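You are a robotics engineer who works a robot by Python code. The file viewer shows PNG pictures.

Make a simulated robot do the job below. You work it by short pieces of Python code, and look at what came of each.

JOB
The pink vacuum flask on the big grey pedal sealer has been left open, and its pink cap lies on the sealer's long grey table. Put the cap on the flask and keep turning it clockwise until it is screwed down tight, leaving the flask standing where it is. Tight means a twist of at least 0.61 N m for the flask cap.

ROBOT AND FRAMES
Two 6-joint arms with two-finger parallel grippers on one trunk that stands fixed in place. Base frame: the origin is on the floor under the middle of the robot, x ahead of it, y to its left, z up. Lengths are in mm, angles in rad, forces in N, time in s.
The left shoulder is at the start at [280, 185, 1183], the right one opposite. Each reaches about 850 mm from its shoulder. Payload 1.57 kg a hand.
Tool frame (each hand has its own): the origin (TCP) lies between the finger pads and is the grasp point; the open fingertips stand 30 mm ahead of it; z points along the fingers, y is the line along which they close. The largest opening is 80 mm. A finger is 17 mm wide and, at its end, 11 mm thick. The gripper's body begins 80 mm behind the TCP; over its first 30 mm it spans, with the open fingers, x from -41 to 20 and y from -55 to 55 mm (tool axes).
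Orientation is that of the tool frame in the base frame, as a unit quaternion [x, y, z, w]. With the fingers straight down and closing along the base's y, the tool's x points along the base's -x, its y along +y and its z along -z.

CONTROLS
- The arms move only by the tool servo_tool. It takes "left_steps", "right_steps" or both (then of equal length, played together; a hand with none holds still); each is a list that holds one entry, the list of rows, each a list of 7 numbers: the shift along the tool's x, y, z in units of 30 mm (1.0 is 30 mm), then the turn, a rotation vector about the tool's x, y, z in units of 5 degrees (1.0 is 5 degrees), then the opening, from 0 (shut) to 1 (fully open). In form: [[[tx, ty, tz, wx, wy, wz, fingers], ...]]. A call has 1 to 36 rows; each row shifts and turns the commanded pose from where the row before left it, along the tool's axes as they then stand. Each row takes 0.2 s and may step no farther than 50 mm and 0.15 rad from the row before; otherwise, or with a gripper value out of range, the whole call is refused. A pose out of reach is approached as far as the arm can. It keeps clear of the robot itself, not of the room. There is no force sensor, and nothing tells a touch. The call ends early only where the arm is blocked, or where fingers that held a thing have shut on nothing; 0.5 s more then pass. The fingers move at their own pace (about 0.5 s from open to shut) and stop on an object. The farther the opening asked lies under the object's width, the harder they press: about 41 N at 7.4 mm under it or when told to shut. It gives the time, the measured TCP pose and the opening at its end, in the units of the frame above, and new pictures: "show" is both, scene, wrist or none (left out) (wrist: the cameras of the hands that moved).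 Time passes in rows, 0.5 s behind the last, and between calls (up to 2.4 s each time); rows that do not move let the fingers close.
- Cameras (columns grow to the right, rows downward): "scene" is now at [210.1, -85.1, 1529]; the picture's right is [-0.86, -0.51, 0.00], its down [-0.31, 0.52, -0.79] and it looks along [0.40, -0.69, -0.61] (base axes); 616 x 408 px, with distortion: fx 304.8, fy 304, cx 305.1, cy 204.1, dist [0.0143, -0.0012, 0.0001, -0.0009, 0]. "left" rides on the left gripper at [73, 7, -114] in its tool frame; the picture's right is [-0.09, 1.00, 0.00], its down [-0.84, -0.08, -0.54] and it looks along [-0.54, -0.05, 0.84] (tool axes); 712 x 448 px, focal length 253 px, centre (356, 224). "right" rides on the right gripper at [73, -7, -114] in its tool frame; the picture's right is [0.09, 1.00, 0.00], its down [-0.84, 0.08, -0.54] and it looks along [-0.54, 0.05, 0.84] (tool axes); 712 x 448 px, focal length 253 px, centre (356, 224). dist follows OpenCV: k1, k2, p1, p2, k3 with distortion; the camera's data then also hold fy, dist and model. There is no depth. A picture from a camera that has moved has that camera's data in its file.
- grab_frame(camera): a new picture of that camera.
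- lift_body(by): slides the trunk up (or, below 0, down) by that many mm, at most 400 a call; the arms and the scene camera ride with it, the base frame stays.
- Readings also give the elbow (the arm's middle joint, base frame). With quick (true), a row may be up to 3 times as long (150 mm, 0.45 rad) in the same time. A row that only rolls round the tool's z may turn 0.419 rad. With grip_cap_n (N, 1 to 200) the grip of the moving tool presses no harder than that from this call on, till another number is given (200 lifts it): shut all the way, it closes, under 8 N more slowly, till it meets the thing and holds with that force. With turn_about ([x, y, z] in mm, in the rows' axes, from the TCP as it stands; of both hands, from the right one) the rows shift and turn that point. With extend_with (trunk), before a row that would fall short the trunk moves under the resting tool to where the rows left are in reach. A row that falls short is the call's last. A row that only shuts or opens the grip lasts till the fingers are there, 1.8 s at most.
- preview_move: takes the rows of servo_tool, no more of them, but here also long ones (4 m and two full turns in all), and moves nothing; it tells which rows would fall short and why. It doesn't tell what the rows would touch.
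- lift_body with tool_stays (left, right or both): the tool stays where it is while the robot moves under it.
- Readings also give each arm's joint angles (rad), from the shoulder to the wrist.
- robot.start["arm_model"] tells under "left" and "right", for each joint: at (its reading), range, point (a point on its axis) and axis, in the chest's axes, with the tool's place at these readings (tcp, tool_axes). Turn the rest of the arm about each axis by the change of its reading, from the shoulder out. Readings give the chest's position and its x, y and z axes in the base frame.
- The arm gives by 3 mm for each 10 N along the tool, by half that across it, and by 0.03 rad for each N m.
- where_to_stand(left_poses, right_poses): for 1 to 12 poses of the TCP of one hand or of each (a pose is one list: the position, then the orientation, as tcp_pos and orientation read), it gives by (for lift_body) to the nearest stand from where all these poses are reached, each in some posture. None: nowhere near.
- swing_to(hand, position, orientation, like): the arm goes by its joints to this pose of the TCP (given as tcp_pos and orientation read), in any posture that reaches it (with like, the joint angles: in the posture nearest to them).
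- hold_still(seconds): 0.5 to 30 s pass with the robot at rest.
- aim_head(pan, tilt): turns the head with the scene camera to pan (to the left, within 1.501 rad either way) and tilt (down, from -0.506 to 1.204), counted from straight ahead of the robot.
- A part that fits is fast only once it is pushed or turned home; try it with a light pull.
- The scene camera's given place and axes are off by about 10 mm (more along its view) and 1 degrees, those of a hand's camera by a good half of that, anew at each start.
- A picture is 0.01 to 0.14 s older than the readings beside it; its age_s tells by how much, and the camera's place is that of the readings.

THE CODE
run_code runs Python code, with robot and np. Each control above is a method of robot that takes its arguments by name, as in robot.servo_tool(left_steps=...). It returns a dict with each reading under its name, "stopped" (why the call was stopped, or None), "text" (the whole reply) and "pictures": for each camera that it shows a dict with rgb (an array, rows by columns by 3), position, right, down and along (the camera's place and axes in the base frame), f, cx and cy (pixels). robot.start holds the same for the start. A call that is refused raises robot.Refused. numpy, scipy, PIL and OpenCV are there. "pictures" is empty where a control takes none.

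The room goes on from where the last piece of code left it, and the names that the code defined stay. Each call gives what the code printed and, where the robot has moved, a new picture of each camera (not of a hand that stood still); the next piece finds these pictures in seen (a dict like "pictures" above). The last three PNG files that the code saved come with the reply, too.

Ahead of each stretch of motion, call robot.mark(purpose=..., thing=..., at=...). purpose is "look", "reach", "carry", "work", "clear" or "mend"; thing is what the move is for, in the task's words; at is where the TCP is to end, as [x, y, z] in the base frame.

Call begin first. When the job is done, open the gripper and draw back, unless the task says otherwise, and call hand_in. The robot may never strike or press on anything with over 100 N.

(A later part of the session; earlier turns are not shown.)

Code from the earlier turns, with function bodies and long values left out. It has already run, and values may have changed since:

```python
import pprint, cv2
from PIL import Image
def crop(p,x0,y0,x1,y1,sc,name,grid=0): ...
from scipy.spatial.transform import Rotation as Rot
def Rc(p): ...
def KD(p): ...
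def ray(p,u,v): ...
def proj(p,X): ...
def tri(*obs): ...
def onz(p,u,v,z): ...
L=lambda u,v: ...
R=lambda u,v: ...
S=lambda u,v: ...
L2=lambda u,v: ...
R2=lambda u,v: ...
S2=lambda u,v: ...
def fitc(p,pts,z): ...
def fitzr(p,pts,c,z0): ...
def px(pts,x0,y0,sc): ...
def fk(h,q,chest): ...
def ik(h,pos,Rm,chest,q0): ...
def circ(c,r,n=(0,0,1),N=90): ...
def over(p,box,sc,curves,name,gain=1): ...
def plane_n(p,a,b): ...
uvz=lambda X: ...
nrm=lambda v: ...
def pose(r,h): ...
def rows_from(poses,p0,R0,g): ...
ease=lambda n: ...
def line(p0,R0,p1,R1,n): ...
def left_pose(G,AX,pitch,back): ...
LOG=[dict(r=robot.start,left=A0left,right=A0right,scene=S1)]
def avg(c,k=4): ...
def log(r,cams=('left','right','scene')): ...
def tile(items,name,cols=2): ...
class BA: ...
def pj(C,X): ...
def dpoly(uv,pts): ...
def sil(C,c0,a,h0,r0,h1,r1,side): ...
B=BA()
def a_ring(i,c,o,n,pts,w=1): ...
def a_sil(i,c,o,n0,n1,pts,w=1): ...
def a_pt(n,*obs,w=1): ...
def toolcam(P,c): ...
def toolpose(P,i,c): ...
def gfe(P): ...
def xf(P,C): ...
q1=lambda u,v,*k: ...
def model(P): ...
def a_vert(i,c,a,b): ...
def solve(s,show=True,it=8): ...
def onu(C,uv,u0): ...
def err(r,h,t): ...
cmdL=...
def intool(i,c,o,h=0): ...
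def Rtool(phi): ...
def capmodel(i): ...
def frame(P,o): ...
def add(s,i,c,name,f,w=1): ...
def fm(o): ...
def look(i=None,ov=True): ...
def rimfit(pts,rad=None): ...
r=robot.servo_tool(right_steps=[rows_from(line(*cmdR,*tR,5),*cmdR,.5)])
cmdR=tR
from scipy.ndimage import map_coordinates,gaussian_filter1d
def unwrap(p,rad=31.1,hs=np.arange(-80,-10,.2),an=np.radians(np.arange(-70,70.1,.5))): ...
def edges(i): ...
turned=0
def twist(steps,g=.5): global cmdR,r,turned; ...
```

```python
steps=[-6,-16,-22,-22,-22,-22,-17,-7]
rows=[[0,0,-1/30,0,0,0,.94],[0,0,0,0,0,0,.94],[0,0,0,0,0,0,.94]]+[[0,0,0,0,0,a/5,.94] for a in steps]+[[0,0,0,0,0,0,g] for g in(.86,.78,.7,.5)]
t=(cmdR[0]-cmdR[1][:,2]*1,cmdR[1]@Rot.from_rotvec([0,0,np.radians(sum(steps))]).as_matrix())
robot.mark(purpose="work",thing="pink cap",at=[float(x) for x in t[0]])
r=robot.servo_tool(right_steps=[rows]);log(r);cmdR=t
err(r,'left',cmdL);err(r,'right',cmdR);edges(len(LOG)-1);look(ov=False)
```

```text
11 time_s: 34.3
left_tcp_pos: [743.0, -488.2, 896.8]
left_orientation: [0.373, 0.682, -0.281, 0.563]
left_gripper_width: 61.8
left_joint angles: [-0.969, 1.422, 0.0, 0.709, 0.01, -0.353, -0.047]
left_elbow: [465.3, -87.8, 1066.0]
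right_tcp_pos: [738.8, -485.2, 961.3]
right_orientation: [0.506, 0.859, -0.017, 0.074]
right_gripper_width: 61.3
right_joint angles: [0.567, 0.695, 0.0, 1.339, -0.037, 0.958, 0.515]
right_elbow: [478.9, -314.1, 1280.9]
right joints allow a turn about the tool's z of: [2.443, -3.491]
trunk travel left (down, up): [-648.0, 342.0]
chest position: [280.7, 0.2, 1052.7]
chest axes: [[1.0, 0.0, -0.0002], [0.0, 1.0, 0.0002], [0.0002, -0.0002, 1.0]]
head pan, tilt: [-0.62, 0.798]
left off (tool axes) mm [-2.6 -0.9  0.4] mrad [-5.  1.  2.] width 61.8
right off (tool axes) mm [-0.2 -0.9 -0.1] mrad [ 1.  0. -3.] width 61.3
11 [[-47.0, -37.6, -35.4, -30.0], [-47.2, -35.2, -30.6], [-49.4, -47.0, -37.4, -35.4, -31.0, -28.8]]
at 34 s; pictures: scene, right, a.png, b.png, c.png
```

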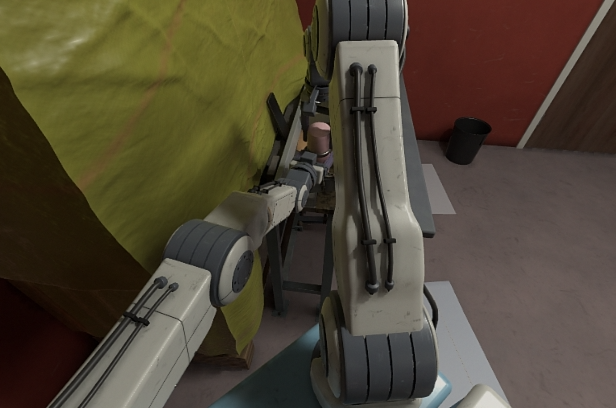

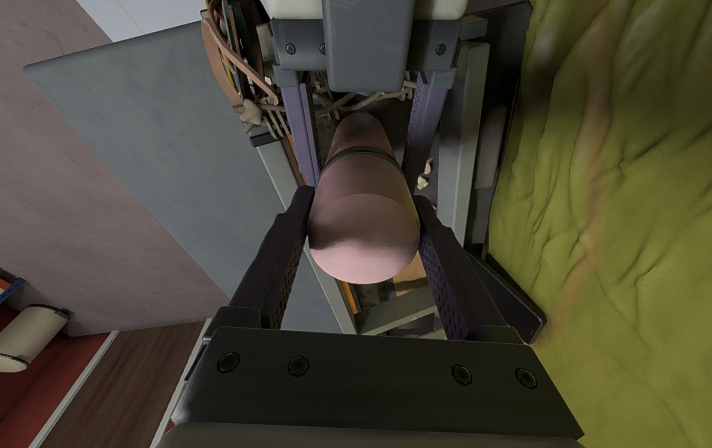

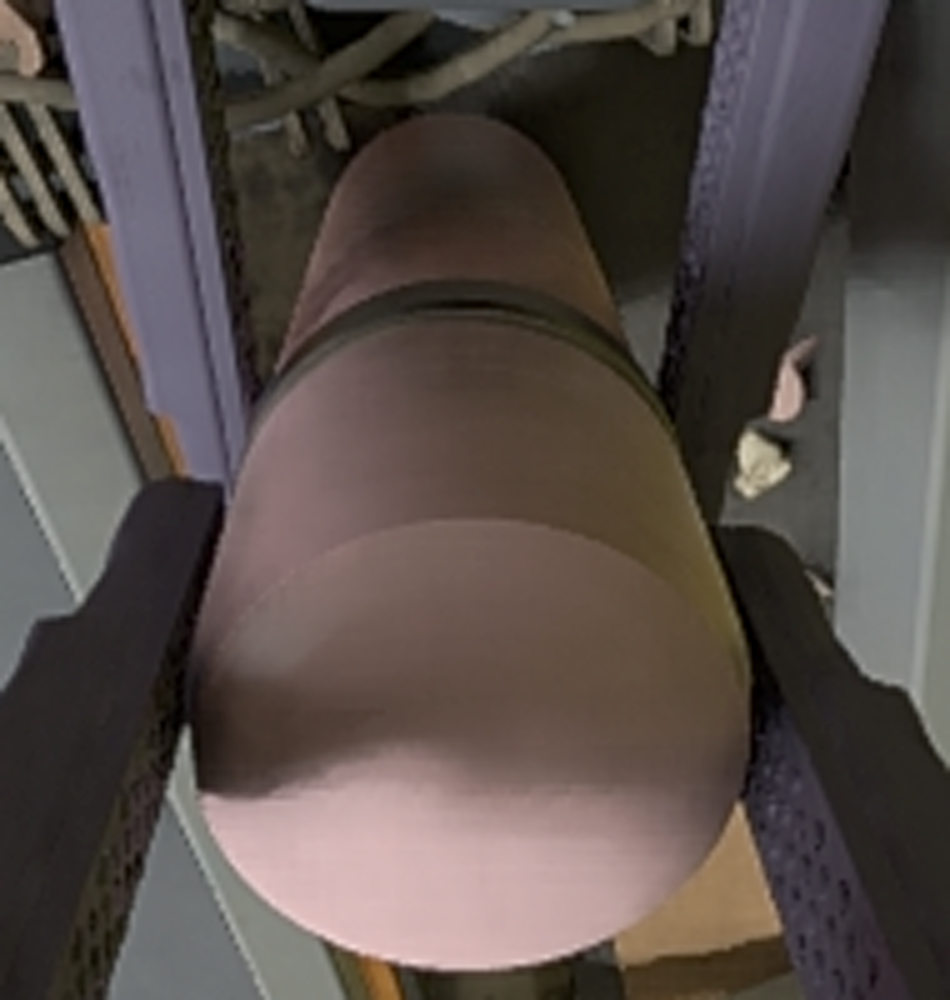

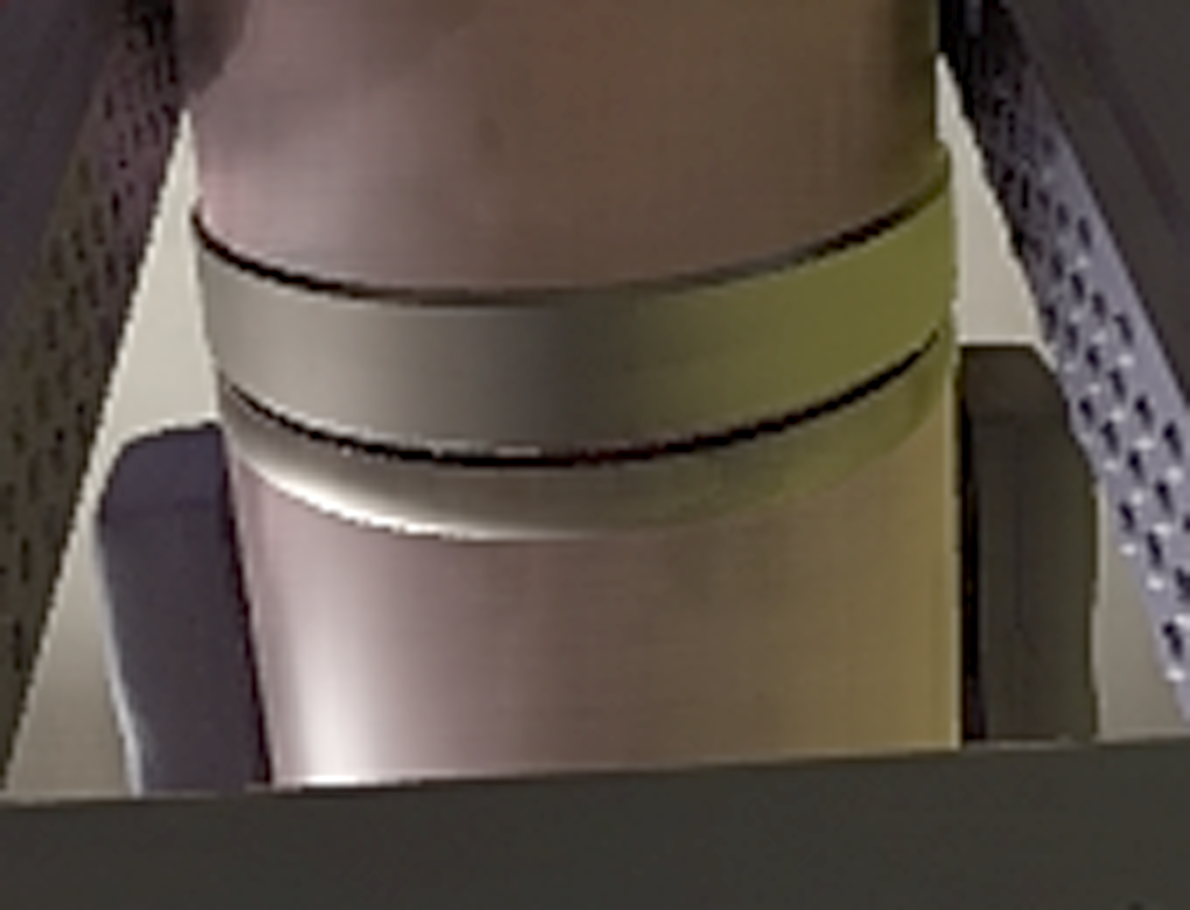

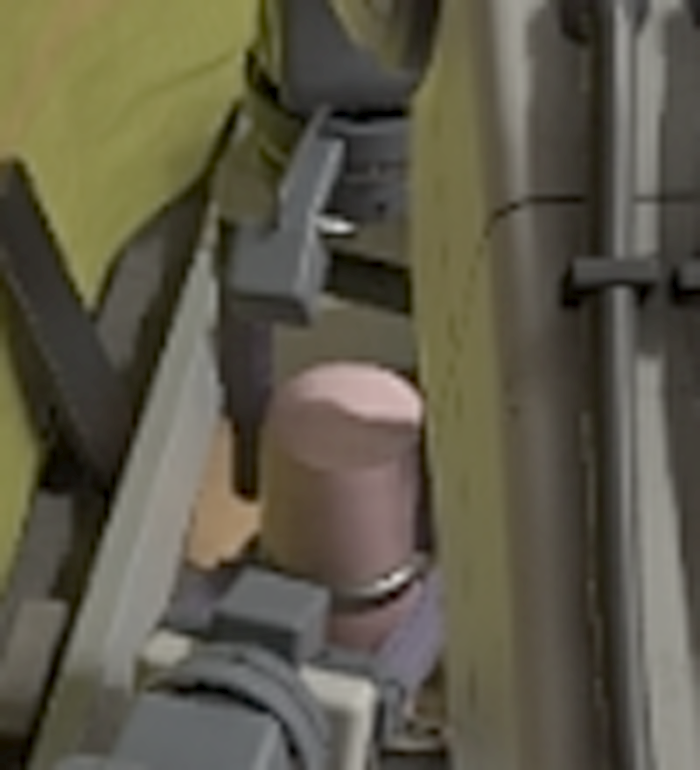

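```python
twist([(3,.3),(6,.3),(6,.2),(6,0),(5,0),(2,0)])
```

```text
12 time_s: 36.0
left_tcp_pos: [743.1, -487.6, 895.8]
left_orientation: [0.376, 0.679, -0.285, 0.562]
left_gripper_width: 61.1
left_joint angles: [-0.967, 1.424, 0.0, 0.705, -0.016, -0.351, -0.023]
left_elbow: [469.2, -85.7, 1066.0]
right_tcp_pos: [738.6, -485.2, 961.1]
right_orientation: [0.695, 0.715, 0.001, 0.076]
right_gripper_width: 61.3
right_joint angles: [0.567, 0.695, 0.0, 1.34, -0.035, 0.956, 0.993]
right_elbow: [478.9, -314.1, 1280.9]
right joints allow a turn about the tool's z of: [1.92, -4.014]
trunk travel left (down, up): [-648.0, 342.0]
chest position: [280.6, 0.2, 1052.8]
chest axes: [[1.0, -0.0001, -0.0001], [0.0001, 1.0, 0.0001], [0.0001, -0.0001, 1.0]]
head pan, tilt: [-0.62, 0.798]
turned 352 None
left off (tool axes) mm [-1.6 -0.5  0.2] mrad [ 7. -3.  3.] width 61.1
right off (tool axes) mm [-0.5 -0.9 -0.7] mrad [  1.   0. -14.] width 61.3
12 [[-47.2, -37.8, -35.6], [-47.4, -35.6, -31.0], [-49.6, -47.2, -38.0, -35.6]]
at 36 s; pictures: scene, right, a.png, b.png, c.png
```

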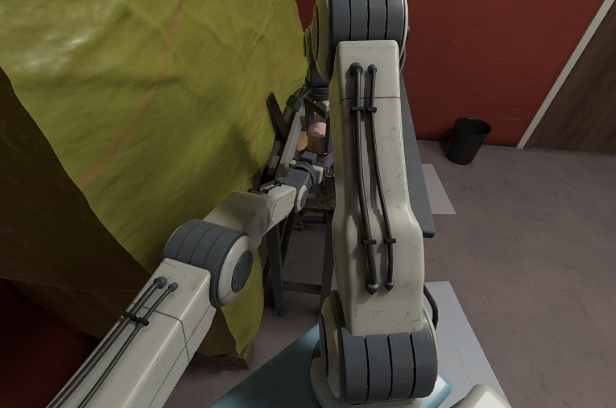

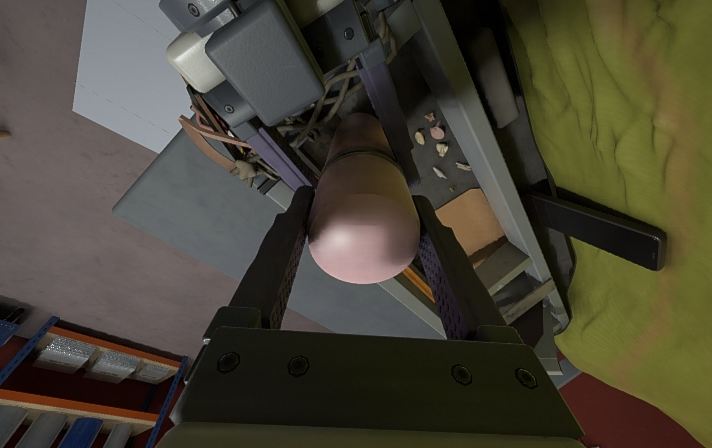

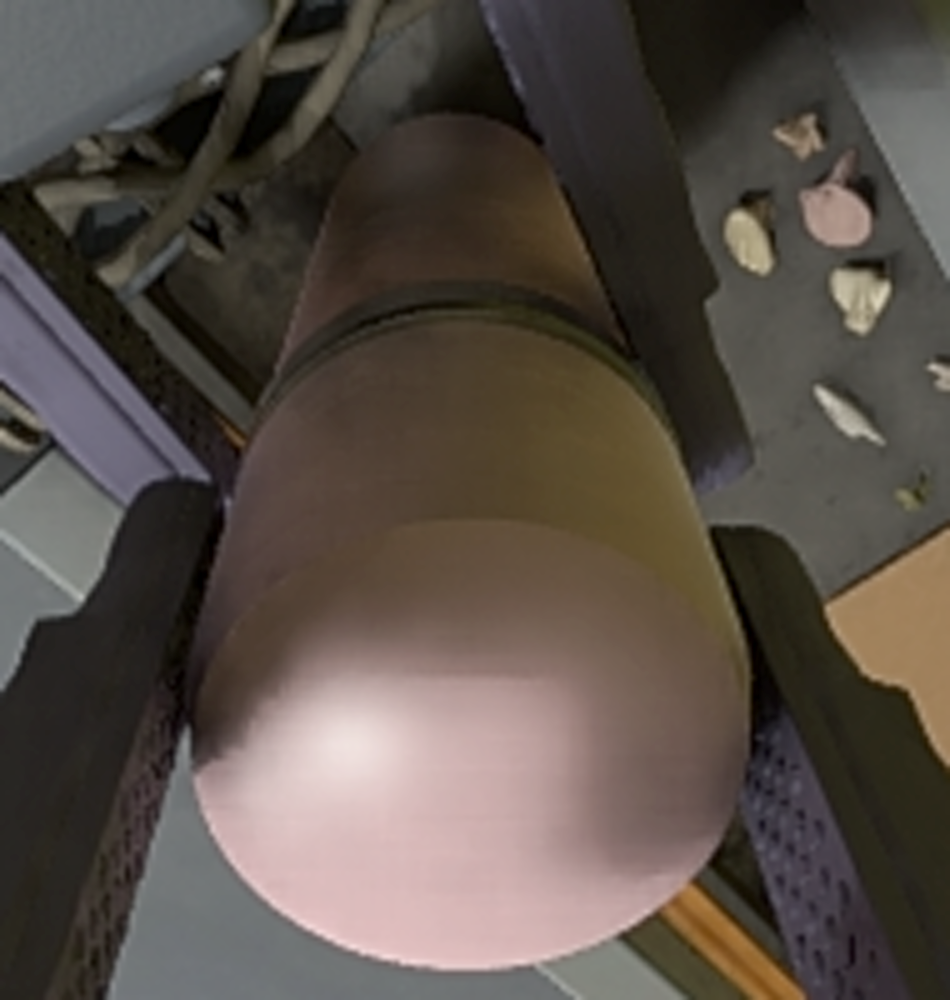

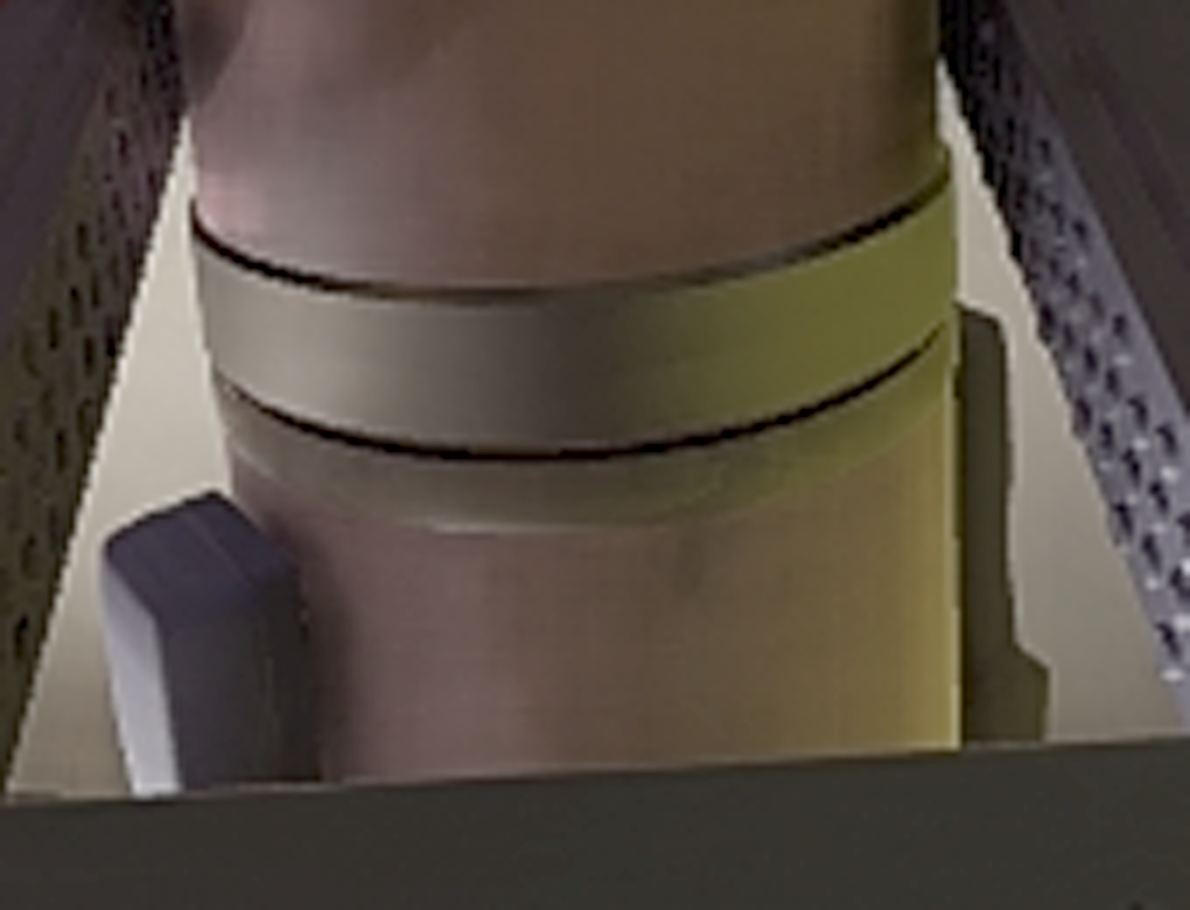

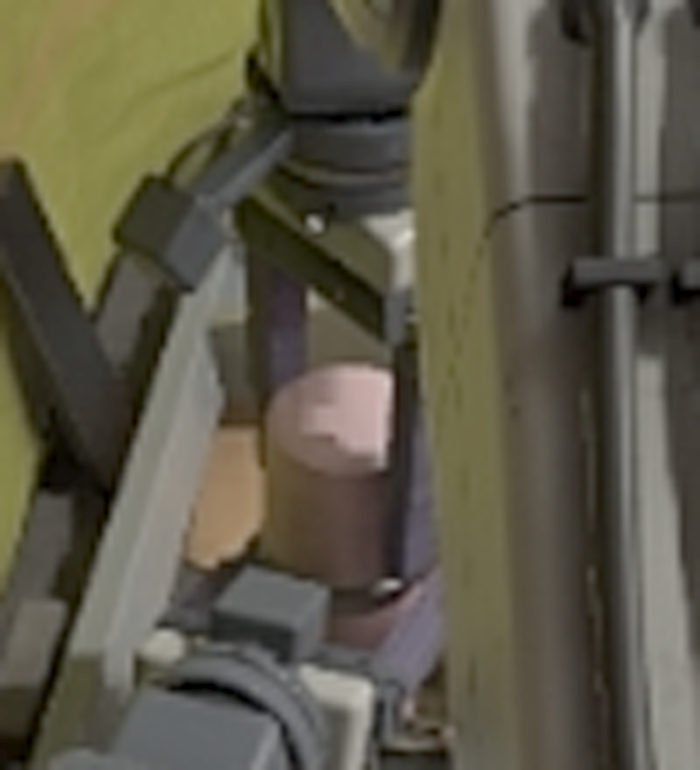

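```python
from scipy.ndimage import gaussian_filter
def tex(p):
    hs,im=unwrap(p,30.8,np.arange(-88,-10,.25),np.radians(np.arange(-70,70.1,.25)));g=im.mean(2)
    return (gaussian_filter(g,2)-gaussian_filter(g,(2,25)))/gaussian_filter(g,10)
def showtex(ps,name='a.png'):
    T=[np.clip(128+tex(p)*1500,0,255).astype(np.uint8) for p in ps]
    Image.fromarray(np.vstack([np.hstack(T[i:i+2]) for i in range(0,len(T),2)])).save(name)
LOG[12]['left']=avg('left',12)
showtex([LOG[i]['left'] for i in (3,5,8,10,11,12)])
g=robot.grab_frame(camera='left');print(g['text'])
tile([(LOG[11]['left'],(240,110,480,340),3,1.6),(LOG[12]['left'],(240,110,480,340),3,1.6)],'b.png')
```

```text
taken
at 36 s; pictures: a.png, b.png
```

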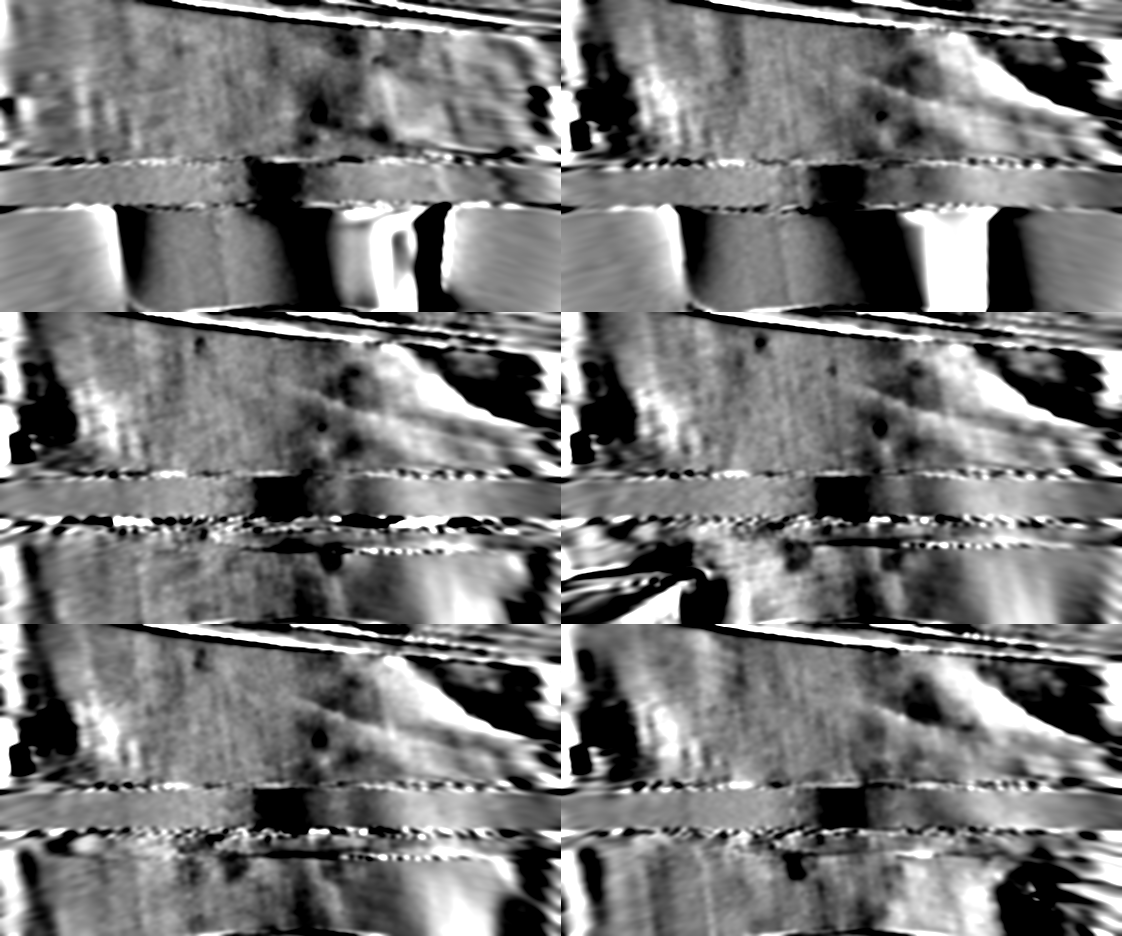

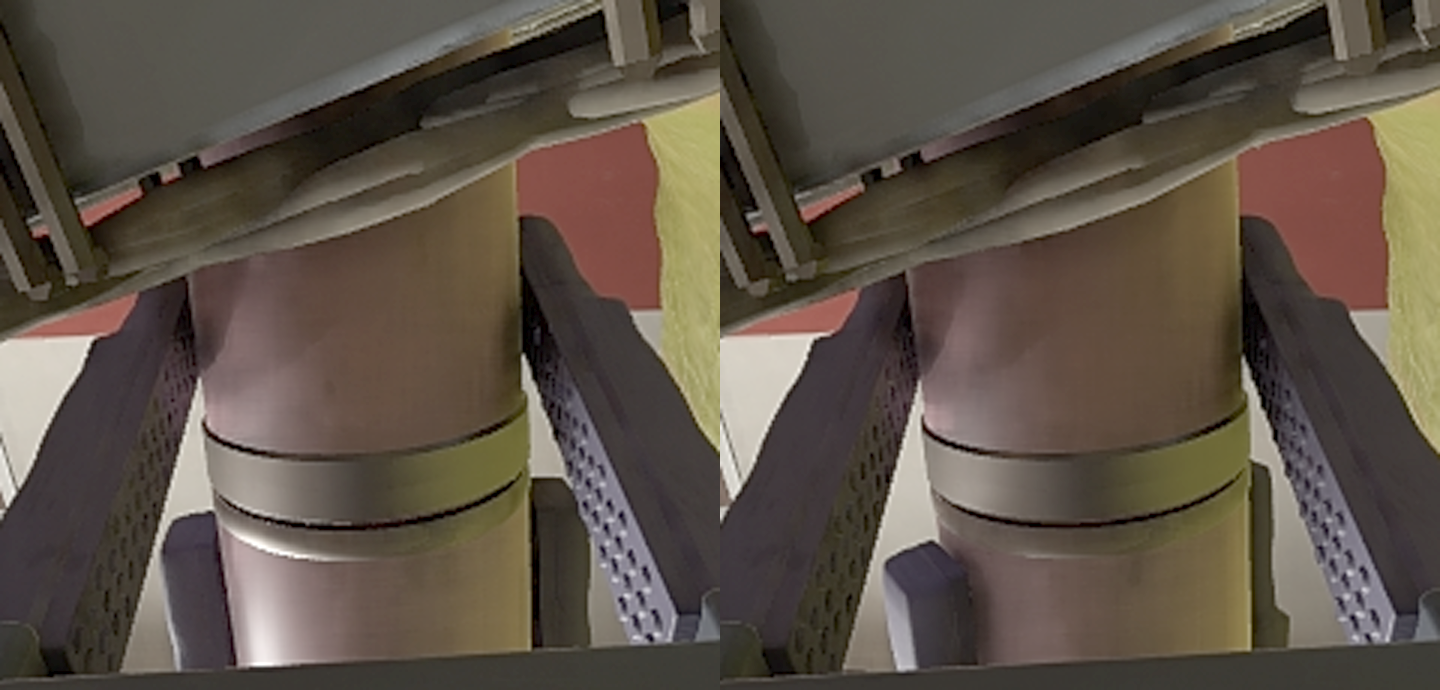

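```python
an=np.arange(-60,60.1,.25)
def prof(p,h0,h1,rad=30.8):
    hs,im=unwrap(p,rad,np.arange(h0,h1,.25),np.radians(an));g=np.log(im.mean(2).clip(1))
    g=gaussian_filter(g,(1,1.5))-gaussian_filter(g,(1,7));return np.median(g,0)
def xc(a,b,lo=-45,hi=25):
    m=np.where((an>lo)&(an<hi))[0];o=[]
    for s in range(-40,130):
        o.append(np.corrcoef(a[m],b[m+s])[0,1])
    o=np.array(o);pk=[j for j in range(1,len(o)-1) if o[j]>o[j-1] and o[j]>o[j+1]];pk=sorted(pk,key=lambda j:-o[j])[:3]
    return [((j-40)/4,round(float(o[j]),2)) for j in pk]
for i,j in((5,8),(8,9),(9,10),(10,11),(11,12),(10,12),(8,12)):
    print(i,j,'body',xc(prof(LOG[i]['left'],-78,-50),prof(LOG[j]['left'],-78,-50)),'band',xc(prof(LOG[i]['left'],-45,-39),prof(LOG[j]['left'],-45,-39)),'cap',xc(prof(LOG[i]['left'],-27,-14),prof(LOG[j]['left'],-27,-14),-45,5))
def bgshift(i,j,box=(560,130,700,280)):
    x0,y0,x1,y1=box;a=cv2.cvtColor(LOG[i]['left']['rgb'],cv2.COLOR_RGB2GRAY);b=cv2.cvtColor(LOG[j]['left']['rgb'],cv2.COLOR_RGB2GRAY)
    m=np.zeros_like(a);m[y0:y1,x0:x1]=255;p=cv2.goodFeaturesToTrack(a,30,.05,6,mask=m);q,st,_=cv2.calcOpticalFlowPyrLK(a,b,p,None)
    T=toolcam(B.p,'left');d=[ray(T,*v[0])[1]-ray(T,*u[0])[1] for u,v in zip(p,q)];return (1000*np.median(d,0)).round(1)
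for j in range(3,13):print(j,bgshift(11,j))
im=np.vstack([np.tile(np.clip(128+prof(LOG[i]['left'],-78,-50)*9000,0,255),(40,1)) for i in range(5,13)]).astype(np.uint8)
Image.fromarray(cv2.resize(im,None,fx=2.5,fy=2)).save('a.png')
```

```text
5 8 body [(0.0, 0.88), (-8.0, 0.24), (11.25, 0.23)] band [(1.5, 0.66), (-1.0, 0.63), (-4.75, 0.24)] cap [(6.75, 0.41), (25.75, 0.28), (-6.5, 0.25)]
8 9 body [(0.0, 0.67), (-7.75, 0.33), (7.5, 0.12)] band [(0.0, 0.85), (-7.5, 0.27), (5.75, 0.21)] cap [(-0.25, 0.45), (15.75, 0.24), (6.0, 0.2)]
9 10 body [(-0.25, 0.78), (-8.5, 0.36), (8.5, 0.17)] band [(0.25, 0.85), (7.25, 0.29), (-5.0, 0.29)] cap [(18.0, 0.31), (-8.75, 0.27), (14.25, 0.24)]
10 11 body [(0.0, 0.83), (8.25, 0.28), (-8.5, 0.27)] band [(-0.25, 0.87), (-3.0, 0.43), (-7.0, 0.25)] cap [(8.25, 0.22), (13.25, 0.15), (2.5, 0.13)]
11 12 body [(0.25, 0.67), (-8.0, 0.38), (10.5, 0.22)] band [(-0.5, 0.75), (-7.75, 0.17), (6.75, 0.16)] cap [(0.25, 0.62), (8.0, 0.27), (-8.0, 0.17)]
10 12 body [(0.25, 0.67), (11.75, 0.32), (-8.25, 0.25)] band [(-0.25, 0.8), (-4.0, 0.44), (-7.75, 0.2)] cap [(8.5, 0.32), (-8.0, 0.29), (3.5, 0.23)]
8 12 body [(0.25, 0.64), (-8.0, 0.3), (11.75, 0.24)] band [(0.25, 0.74), (6.25, 0.14), (22.5, 0.04)] cap [(0.25, 0.71), (6.25, 0.25), (-8.75, 0.16)]
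3 [-2.2  2.2 -3.7]
4 [ 0.8 -1.2  1.9]
5 [-0.4 -1.3  1.3]
6 [-0.6 -1.3  1.3]
7 [-1.1 -1.1  0.5]
8 [ 1.1 -0.9  1.7]
9 [-2.  -1.1 -0.1]
10 [-1.9 -0.4 -0.7]
11 [0. 0. 0.]
12 [ 1.4  5.7 -5.4]
at 36 s; pictures: a.png
```

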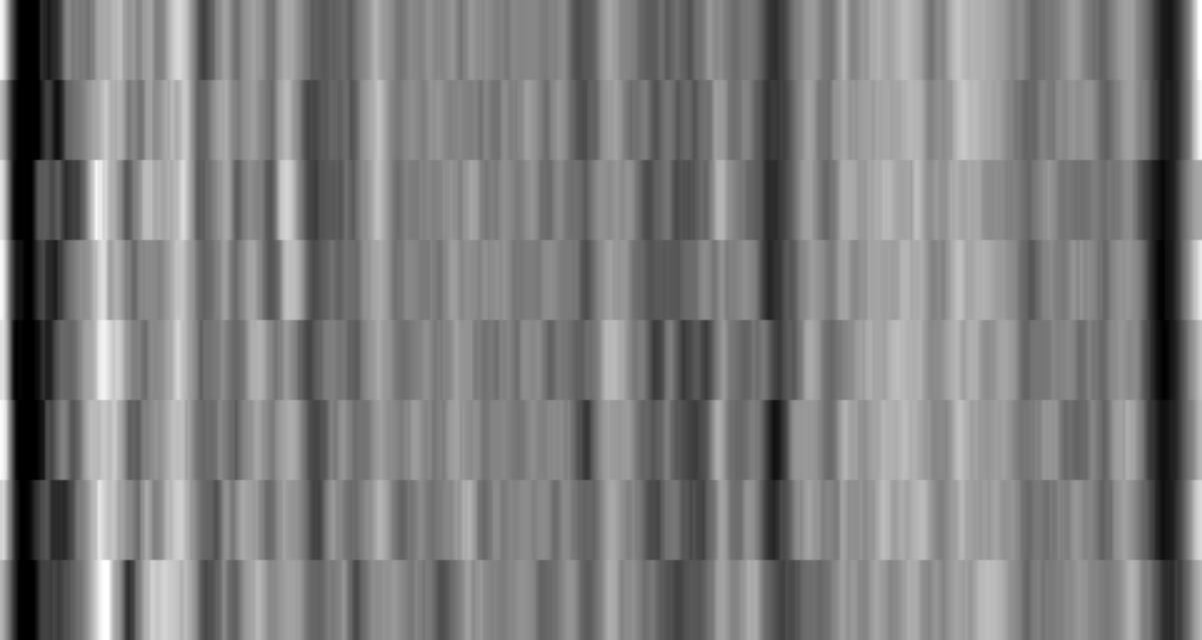

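```python
an2=np.arange(-62,62.1,.5);hs2=np.arange(-53,-27,.1)
def edgepos(i,lo,hi,sign):
    hs,im=unwrap(LOG[i]['left'],31.4,hs2,np.radians(an2));g=sign*gaussian_filter1d(im.mean(2),2,axis=0,order=1)
    m=(hs>lo)&(hs<hi);g=np.clip(g[m],0,None)**2;return (g*hs[m,None]).sum(0)/g.sum(0)
curves=[]
for i,(lo,hi) in zip((7,8,9,10,11,12),((-33.2,-30.4),(-35,-32.5),(-36,-33.3),(-36.5,-33.8),(-36.5,-33.8),(-36.8,-34))):
    b=edgepos(i,-48,-45.5,1);t_=edgepos(i,-38,-35.5,-1);c=edgepos(i,lo,hi,1);m=(an2>-45)&(an2<15)
    print(i,'band bottom',b[m].mean().round(2),'band top',t_[m].mean().round(2),'rim',c[m].mean().round(2),'rim-band',(c-b)[m].mean().round(3),(c-t_)[m].mean().round(3))
    row=[]
    for e in (b,c):
        d=e-np.polyval(np.polyfit(an2,e,6),an2);row.append(d)
        Ns=np.arange(12,66);A=np.array([np.mean(d*np.exp(-1j*N*np.radians(an2))) for N in Ns])
        j=np.abs(A).argmax();print('    best N',Ns[j],round(2*abs(A[j]),3),[(N,round(2*abs(A[N-12]),3),round(float(-np.degrees(np.angle(A[N-12]))/N),1)) for N in(20,24,28,32,40,48)])
    curves.append(row)
im=np.full((900,1260,3),255,np.uint8)
for k_,row in enumerate(curves):
    for d,col,o in zip(row,((200,0,0),(0,0,200)),(40,105)):
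        cv2.polylines(im,[np.c_[(an2+63)*10,k_*150+o+gaussian_filter1d(d,2)*150].astype(np.int32)],False,col,1)
Image.fromarray(im).save('a.png')
```

```text
7 band bottom -47.1 band top -36.73 rim -31.8 rim-band 15.302 4.93
    best N 12 0.062 [(20, np.float64(0.02), -6.8), (24, np.float64(0.046), -6.7), (28, np.float64(0.041), -5.1), (32, np.float64(0.042), 5.1), (40, np.float64(0.044), 4.0), (48, np.float64(0.036), 2.5)]
    best N 19 0.035 [(20, np.float64(0.025), 8.2), (24, np.float64(0.022), 2.0), (28, np.float64(0.01), -1.9), (32, np.float64(0.023), 3.5), (40, np.float64(0.003), -4.2), (48, np.float64(0.027), 1.2)]
8 band bottom -47.2 band top -36.59 rim -33.95 rim-band 13.244 2.643
    best N 29 0.083 [(20, np.float64(0.046), -5.4), (24, np.float64(0.06), -6.0), (28, np.float64(0.08), -5.1), (32, np.float64(0.058), -4.8), (40, np.float64(0.063), -4.5), (48, np.float64(0.034), 3.5)]
    best N 52 0.04 [(20, np.float64(0.025), -6.0), (24, np.float64(0.018), 3.3), (28, np.float64(0.029), -5.0), (32, np.float64(0.015), 4.1), (40, np.float64(0.012), -4.4), (48, np.float64(0.029), 0.9)]
9 band bottom -47.2 band top -36.69 rim -34.99 rim-band 12.206 1.696
    best N 29 0.083 [(20, np.float64(0.059), -5.2), (24, np.float64(0.052), -5.9), (28, np.float64(0.081), -4.9), (32, np.float64(0.065), -4.8), (40, np.float64(0.052), -4.5), (48, np.float64(0.027), 3.4)]
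    best N 54 0.039 [(20, np.float64(0.006), 8.3), (24, np.float64(0.018), 6.7), (28, np.float64(0.006), -0.9), (32, np.float64(0.016), 5.3), (40, np.float64(0.015), -3.4), (48, np.float64(0.018), 1.3)]
10 band bottom -47.22 band top -36.63 rim -35.44 rim-band 11.781 1.189
    best N 29 0.071 [(20, np.float64(0.046), -4.7), (24, np.float64(0.036), -5.9), (28, np.float64(0.067), -4.6), (32, np.float64(0.055), -4.4), (40, np.float64(0.048), -4.2), (48, np.float64(0.026), -3.7)]
    best N 17 0.036 [(20, np.float64(0.016), 7.3), (24, np.float64(0.036), 0.8), (28, np.float64(0.011), 5.4), (32, np.float64(0.007), -4.6), (40, np.float64(0.016), 1.5), (48, np.float64(0.003), 0.7)]
11 band bottom -47.28 band top -36.61 rim -35.44 rim-band 11.841 1.171
    best N 31 0.06 [(20, np.float64(0.03), -8.7), (24, np.float64(0.048), 7.2), (28, np.float64(0.044), -6.1), (32, np.float64(0.052), -5.6), (40, np.float64(0.04), 3.7), (48, np.float64(0.016), 2.7)]
    best N 13 0.035 [(20, np.float64(0.017), 5.5), (24, np.float64(0.028), 0.1), (28, np.float64(0.014), 3.1), (32, np.float64(0.019), -4.4), (40, np.float64(0.019), 1.2), (48, np.float64(0.003), 0.5)]
12 band bottom -47.4 band top -36.8 rim -35.76 rim-band 11.637 1.039
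    best N 21 0.066 [(20, np.float64(0.06), -4.2), (24, np.float64(0.049), -3.6), (28, np.float64(0.048), -2.7), (32, np.float64(0.022), -3.7), (40, np.float64(0.055), -2.6), (48, np.float64(0.04), -2.4)]
    best N 28 0.028 [(20, np.float64(0.013), 2.7), (24, np.float64(0.005), 2.8), (28, np.float64(0.028), -3.1), (32, np.float64(0.01), -5.3), (40, np.float64(0.009), -1.6), (48, np.float64(0.02), -0.2)]
at 36 s; pictures: a.png
```

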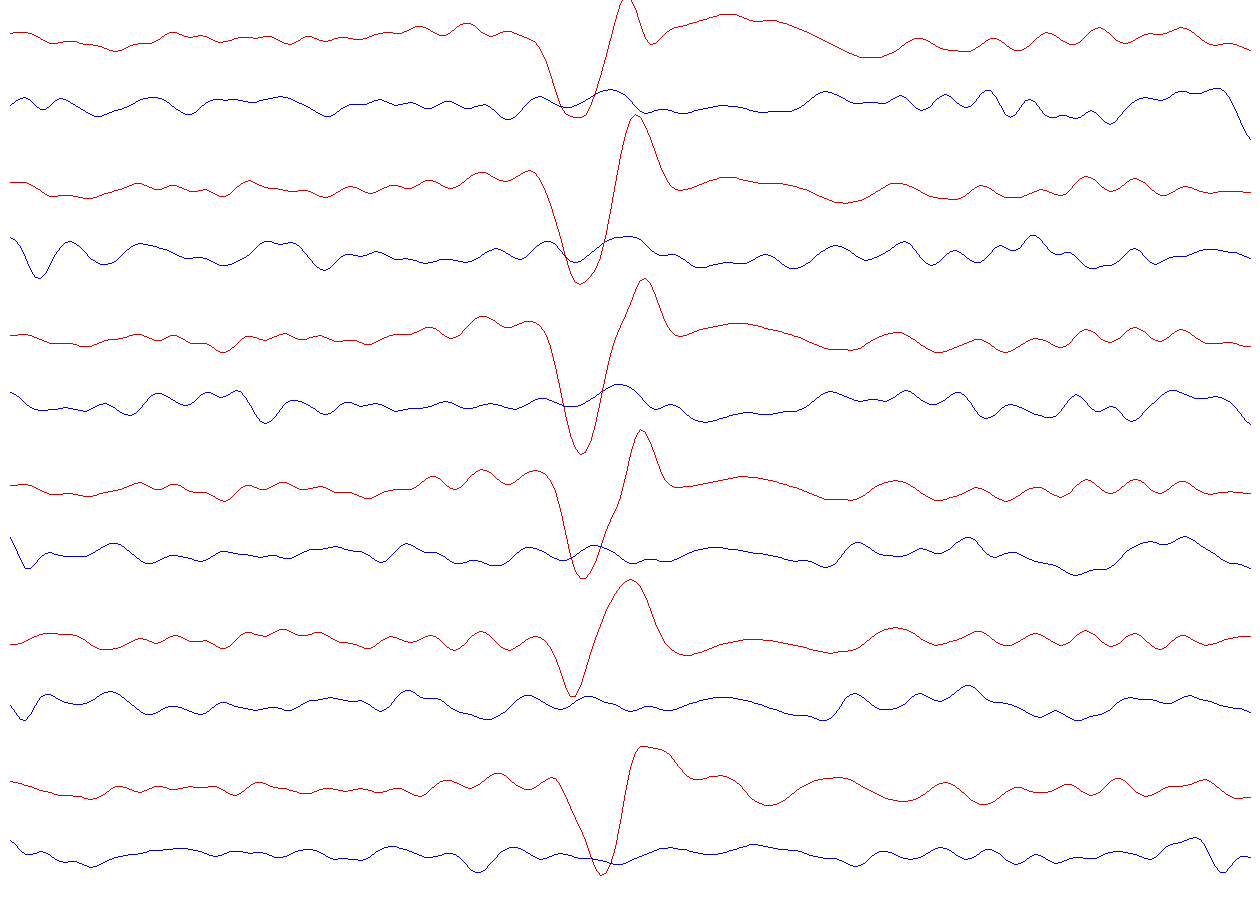

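```python
def gap(i):
    b=edgepos(i,-48.3,-45.8,1);t_=edgepos(i,-38.2,-35.6,-1);c=edgepos(i,-37,-34.2,1);m=((an2>-45)&(an2<-12))|((an2>6)&(an2<25))
    print(i,'rim-band',(c-b)[m].mean().round(3),(c-t_)[m].mean().round(3),'left yaw',bgshift(11,i))
twist([(1,0)]*4)
for i in(9,10,11,12,13):gap(i)
```

```text
13 time_s: 37.4
left_tcp_pos: [743.3, -487.2, 896.0]
left_orientation: [0.377, 0.679, -0.284, 0.562]
left_gripper_width: 60.2
left_joint angles: [-0.967, 1.422, 0.0, 0.707, -0.019, -0.353, -0.023]
left_elbow: [466.2, -86.0, 1064.1]
right_tcp_pos: [739.2, -485.2, 961.1]
right_orientation: [0.72, 0.69, 0.004, 0.077]
right_gripper_width: 61.3
right_joint angles: [0.567, 0.696, 0.0, 1.339, -0.037, 0.956, 1.066]
right_elbow: [478.6, -314.1, 1283.0]
right joints allow a turn about the tool's z of: [1.92, -4.014]
trunk travel left (down, up): [-648.0, 342.0]
chest position: [280.6, 0.3, 1052.8]
chest axes: [[1.0, 0.0001, -0.0001], [-0.0001, 1.0, 0.0001], [0.0001, -0.0001, 1.0]]
head pan, tilt: [-0.62, 0.798]
turned 356 None
left off (tool axes) mm [-1.7 -0.1 -0.1] mrad [ 6. -1.  6.] width 60.2
right off (tool axes) mm [-0.6 -0.3 -0.7] mrad [ -1.  -1. -13.] width 61.3
13 [[-47.8, -38.4, -36.2], [-48.0, -36.2], [-50.2, -47.8, -38.4, -36.2]]
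9 rim-band 12.233 1.681 left yaw [-2.  -1.1 -0.1]
10 rim-band 11.772 1.174 left yaw [-1.9 -0.4 -0.7]
11 rim-band 11.774 1.152 left yaw [0. 0. 0.]
12 rim-band 11.672 1.098 left yaw [ 1.4  5.7 -5.4]
13 rim-band 11.568 1.055 left yaw [ 2.6  3.9 -2.5]
at 37 s; pictures: scene, right, a.png, b.png, c.png
```

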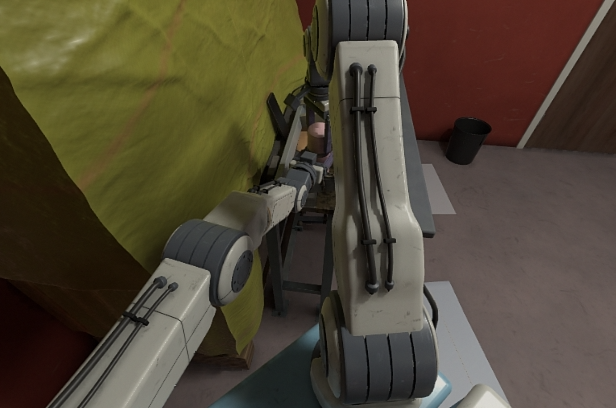

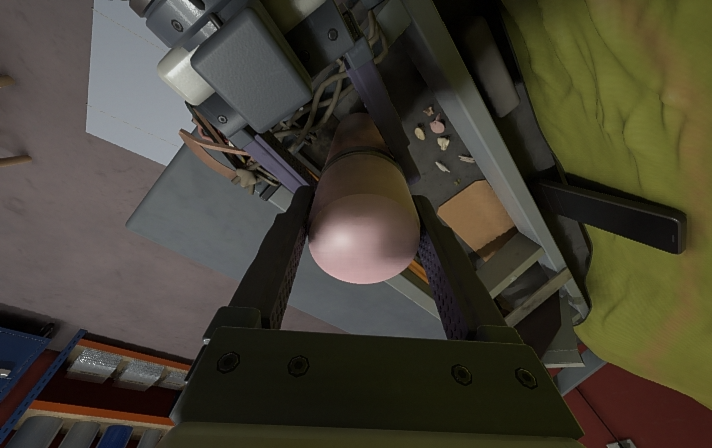

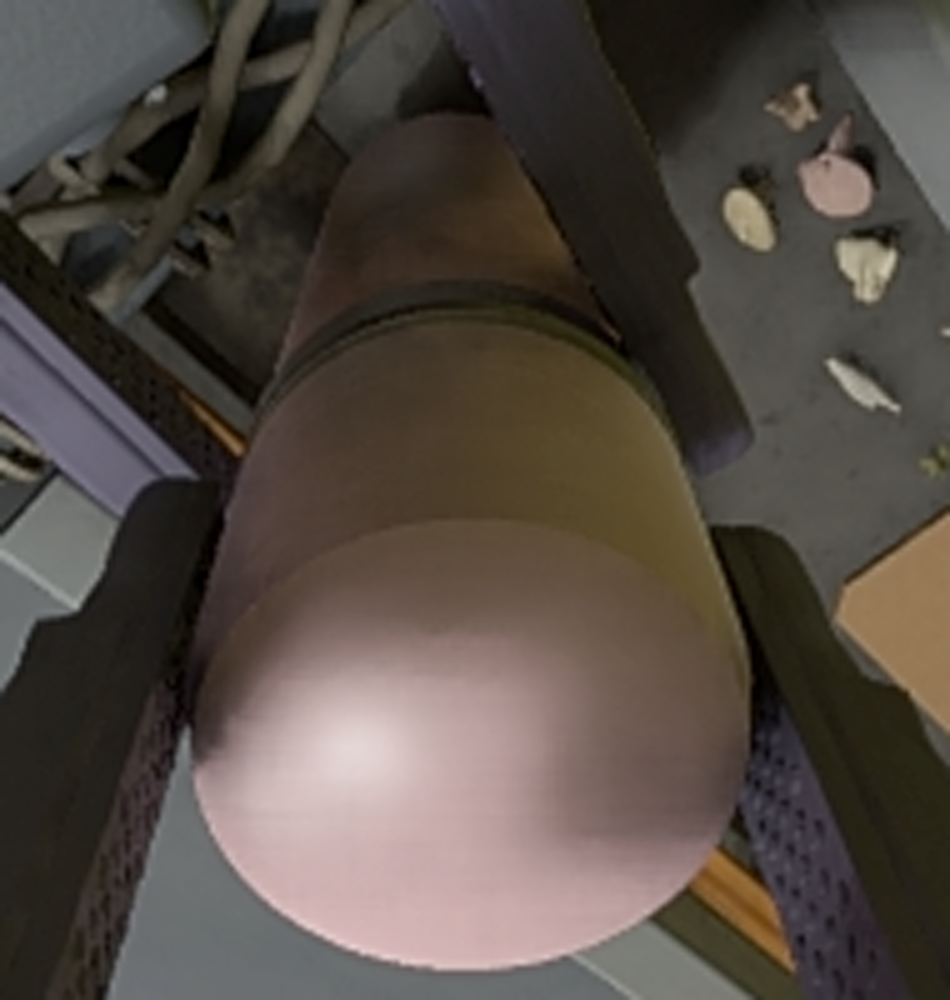

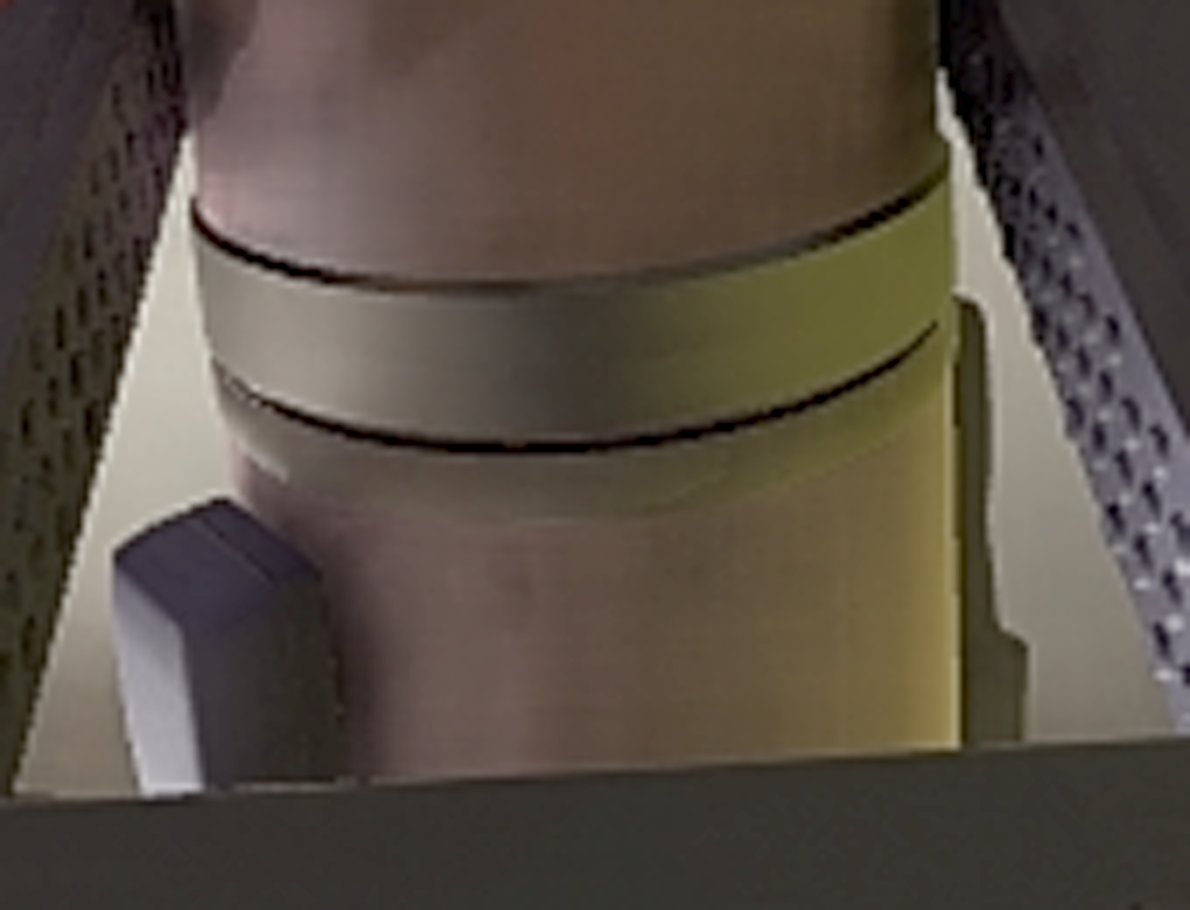

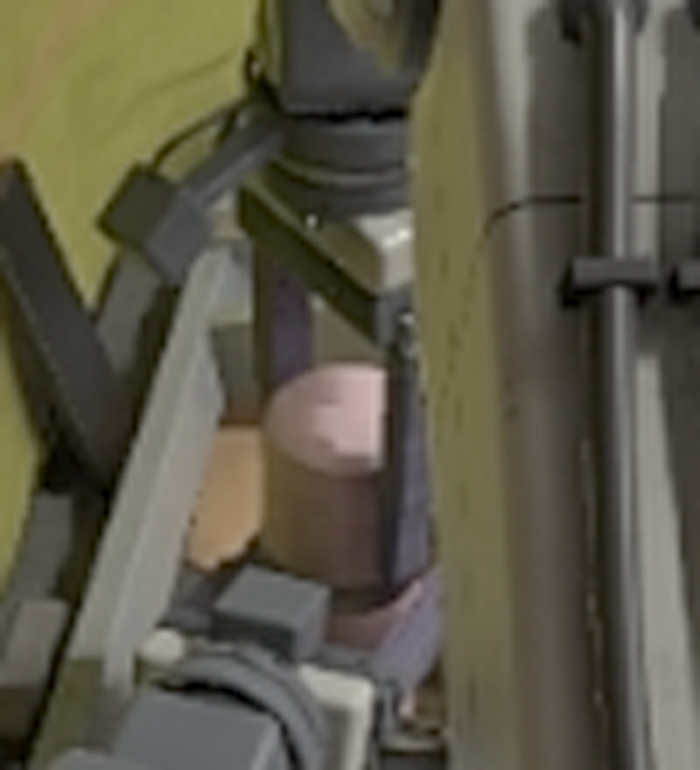

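```python
twist([(1.25,0)]*4)
gap(14)
```

```text
14 time_s: 38.6
left_tcp_pos: [742.8, -487.6, 896.1]
left_orientation: [0.382, 0.677, -0.287, 0.56]
left_gripper_width: 60.2
left_joint angles: [-0.963, 1.422, 0.0, 0.707, -0.066, -0.349, 0.016]
left_elbow: [467.8, -85.3, 1067.3]
right_tcp_pos: [738.7, -485.7, 961.1]
right_orientation: [0.743, 0.665, 0.007, 0.077]
right_gripper_width: 61.3
right_joint angles: [0.569, 0.695, 0.0, 1.34, -0.035, 0.955, 1.131]
right_elbow: [479.0, -310.5, 1283.9]
right joints allow a turn about the tool's z of: [1.745, -4.189]
trunk travel left (down, up): [-648.0, 342.0]
chest position: [280.6, 0.3, 1052.7]
chest axes: [[1.0, 0.0, -0.0001], [0.0, 1.0, 0.0001], [0.0001, -0.0001, 1.0]]
head pan, tilt: [-0.62, 0.798]
turned 361.0 None
left off (tool axes) mm [-1.8 -0.7 -0. ] mrad [19. -0. 10.] width 60.2
right off (tool axes) mm [-1.1 -0.7 -0.7] mrad [ -2.  -1. -32.] width 61.3
14 [[-47.8, -38.4, -36.4], [-48.0, -36.2, -31.0], [-50.2, -48.0, -38.6, -36.4, -32.0]]
14 rim-band 11.571 1.048 left yaw [  5.4  12.1 -10.1]
at 39 s; pictures: scene, right, a.png, b.png, c.png
```

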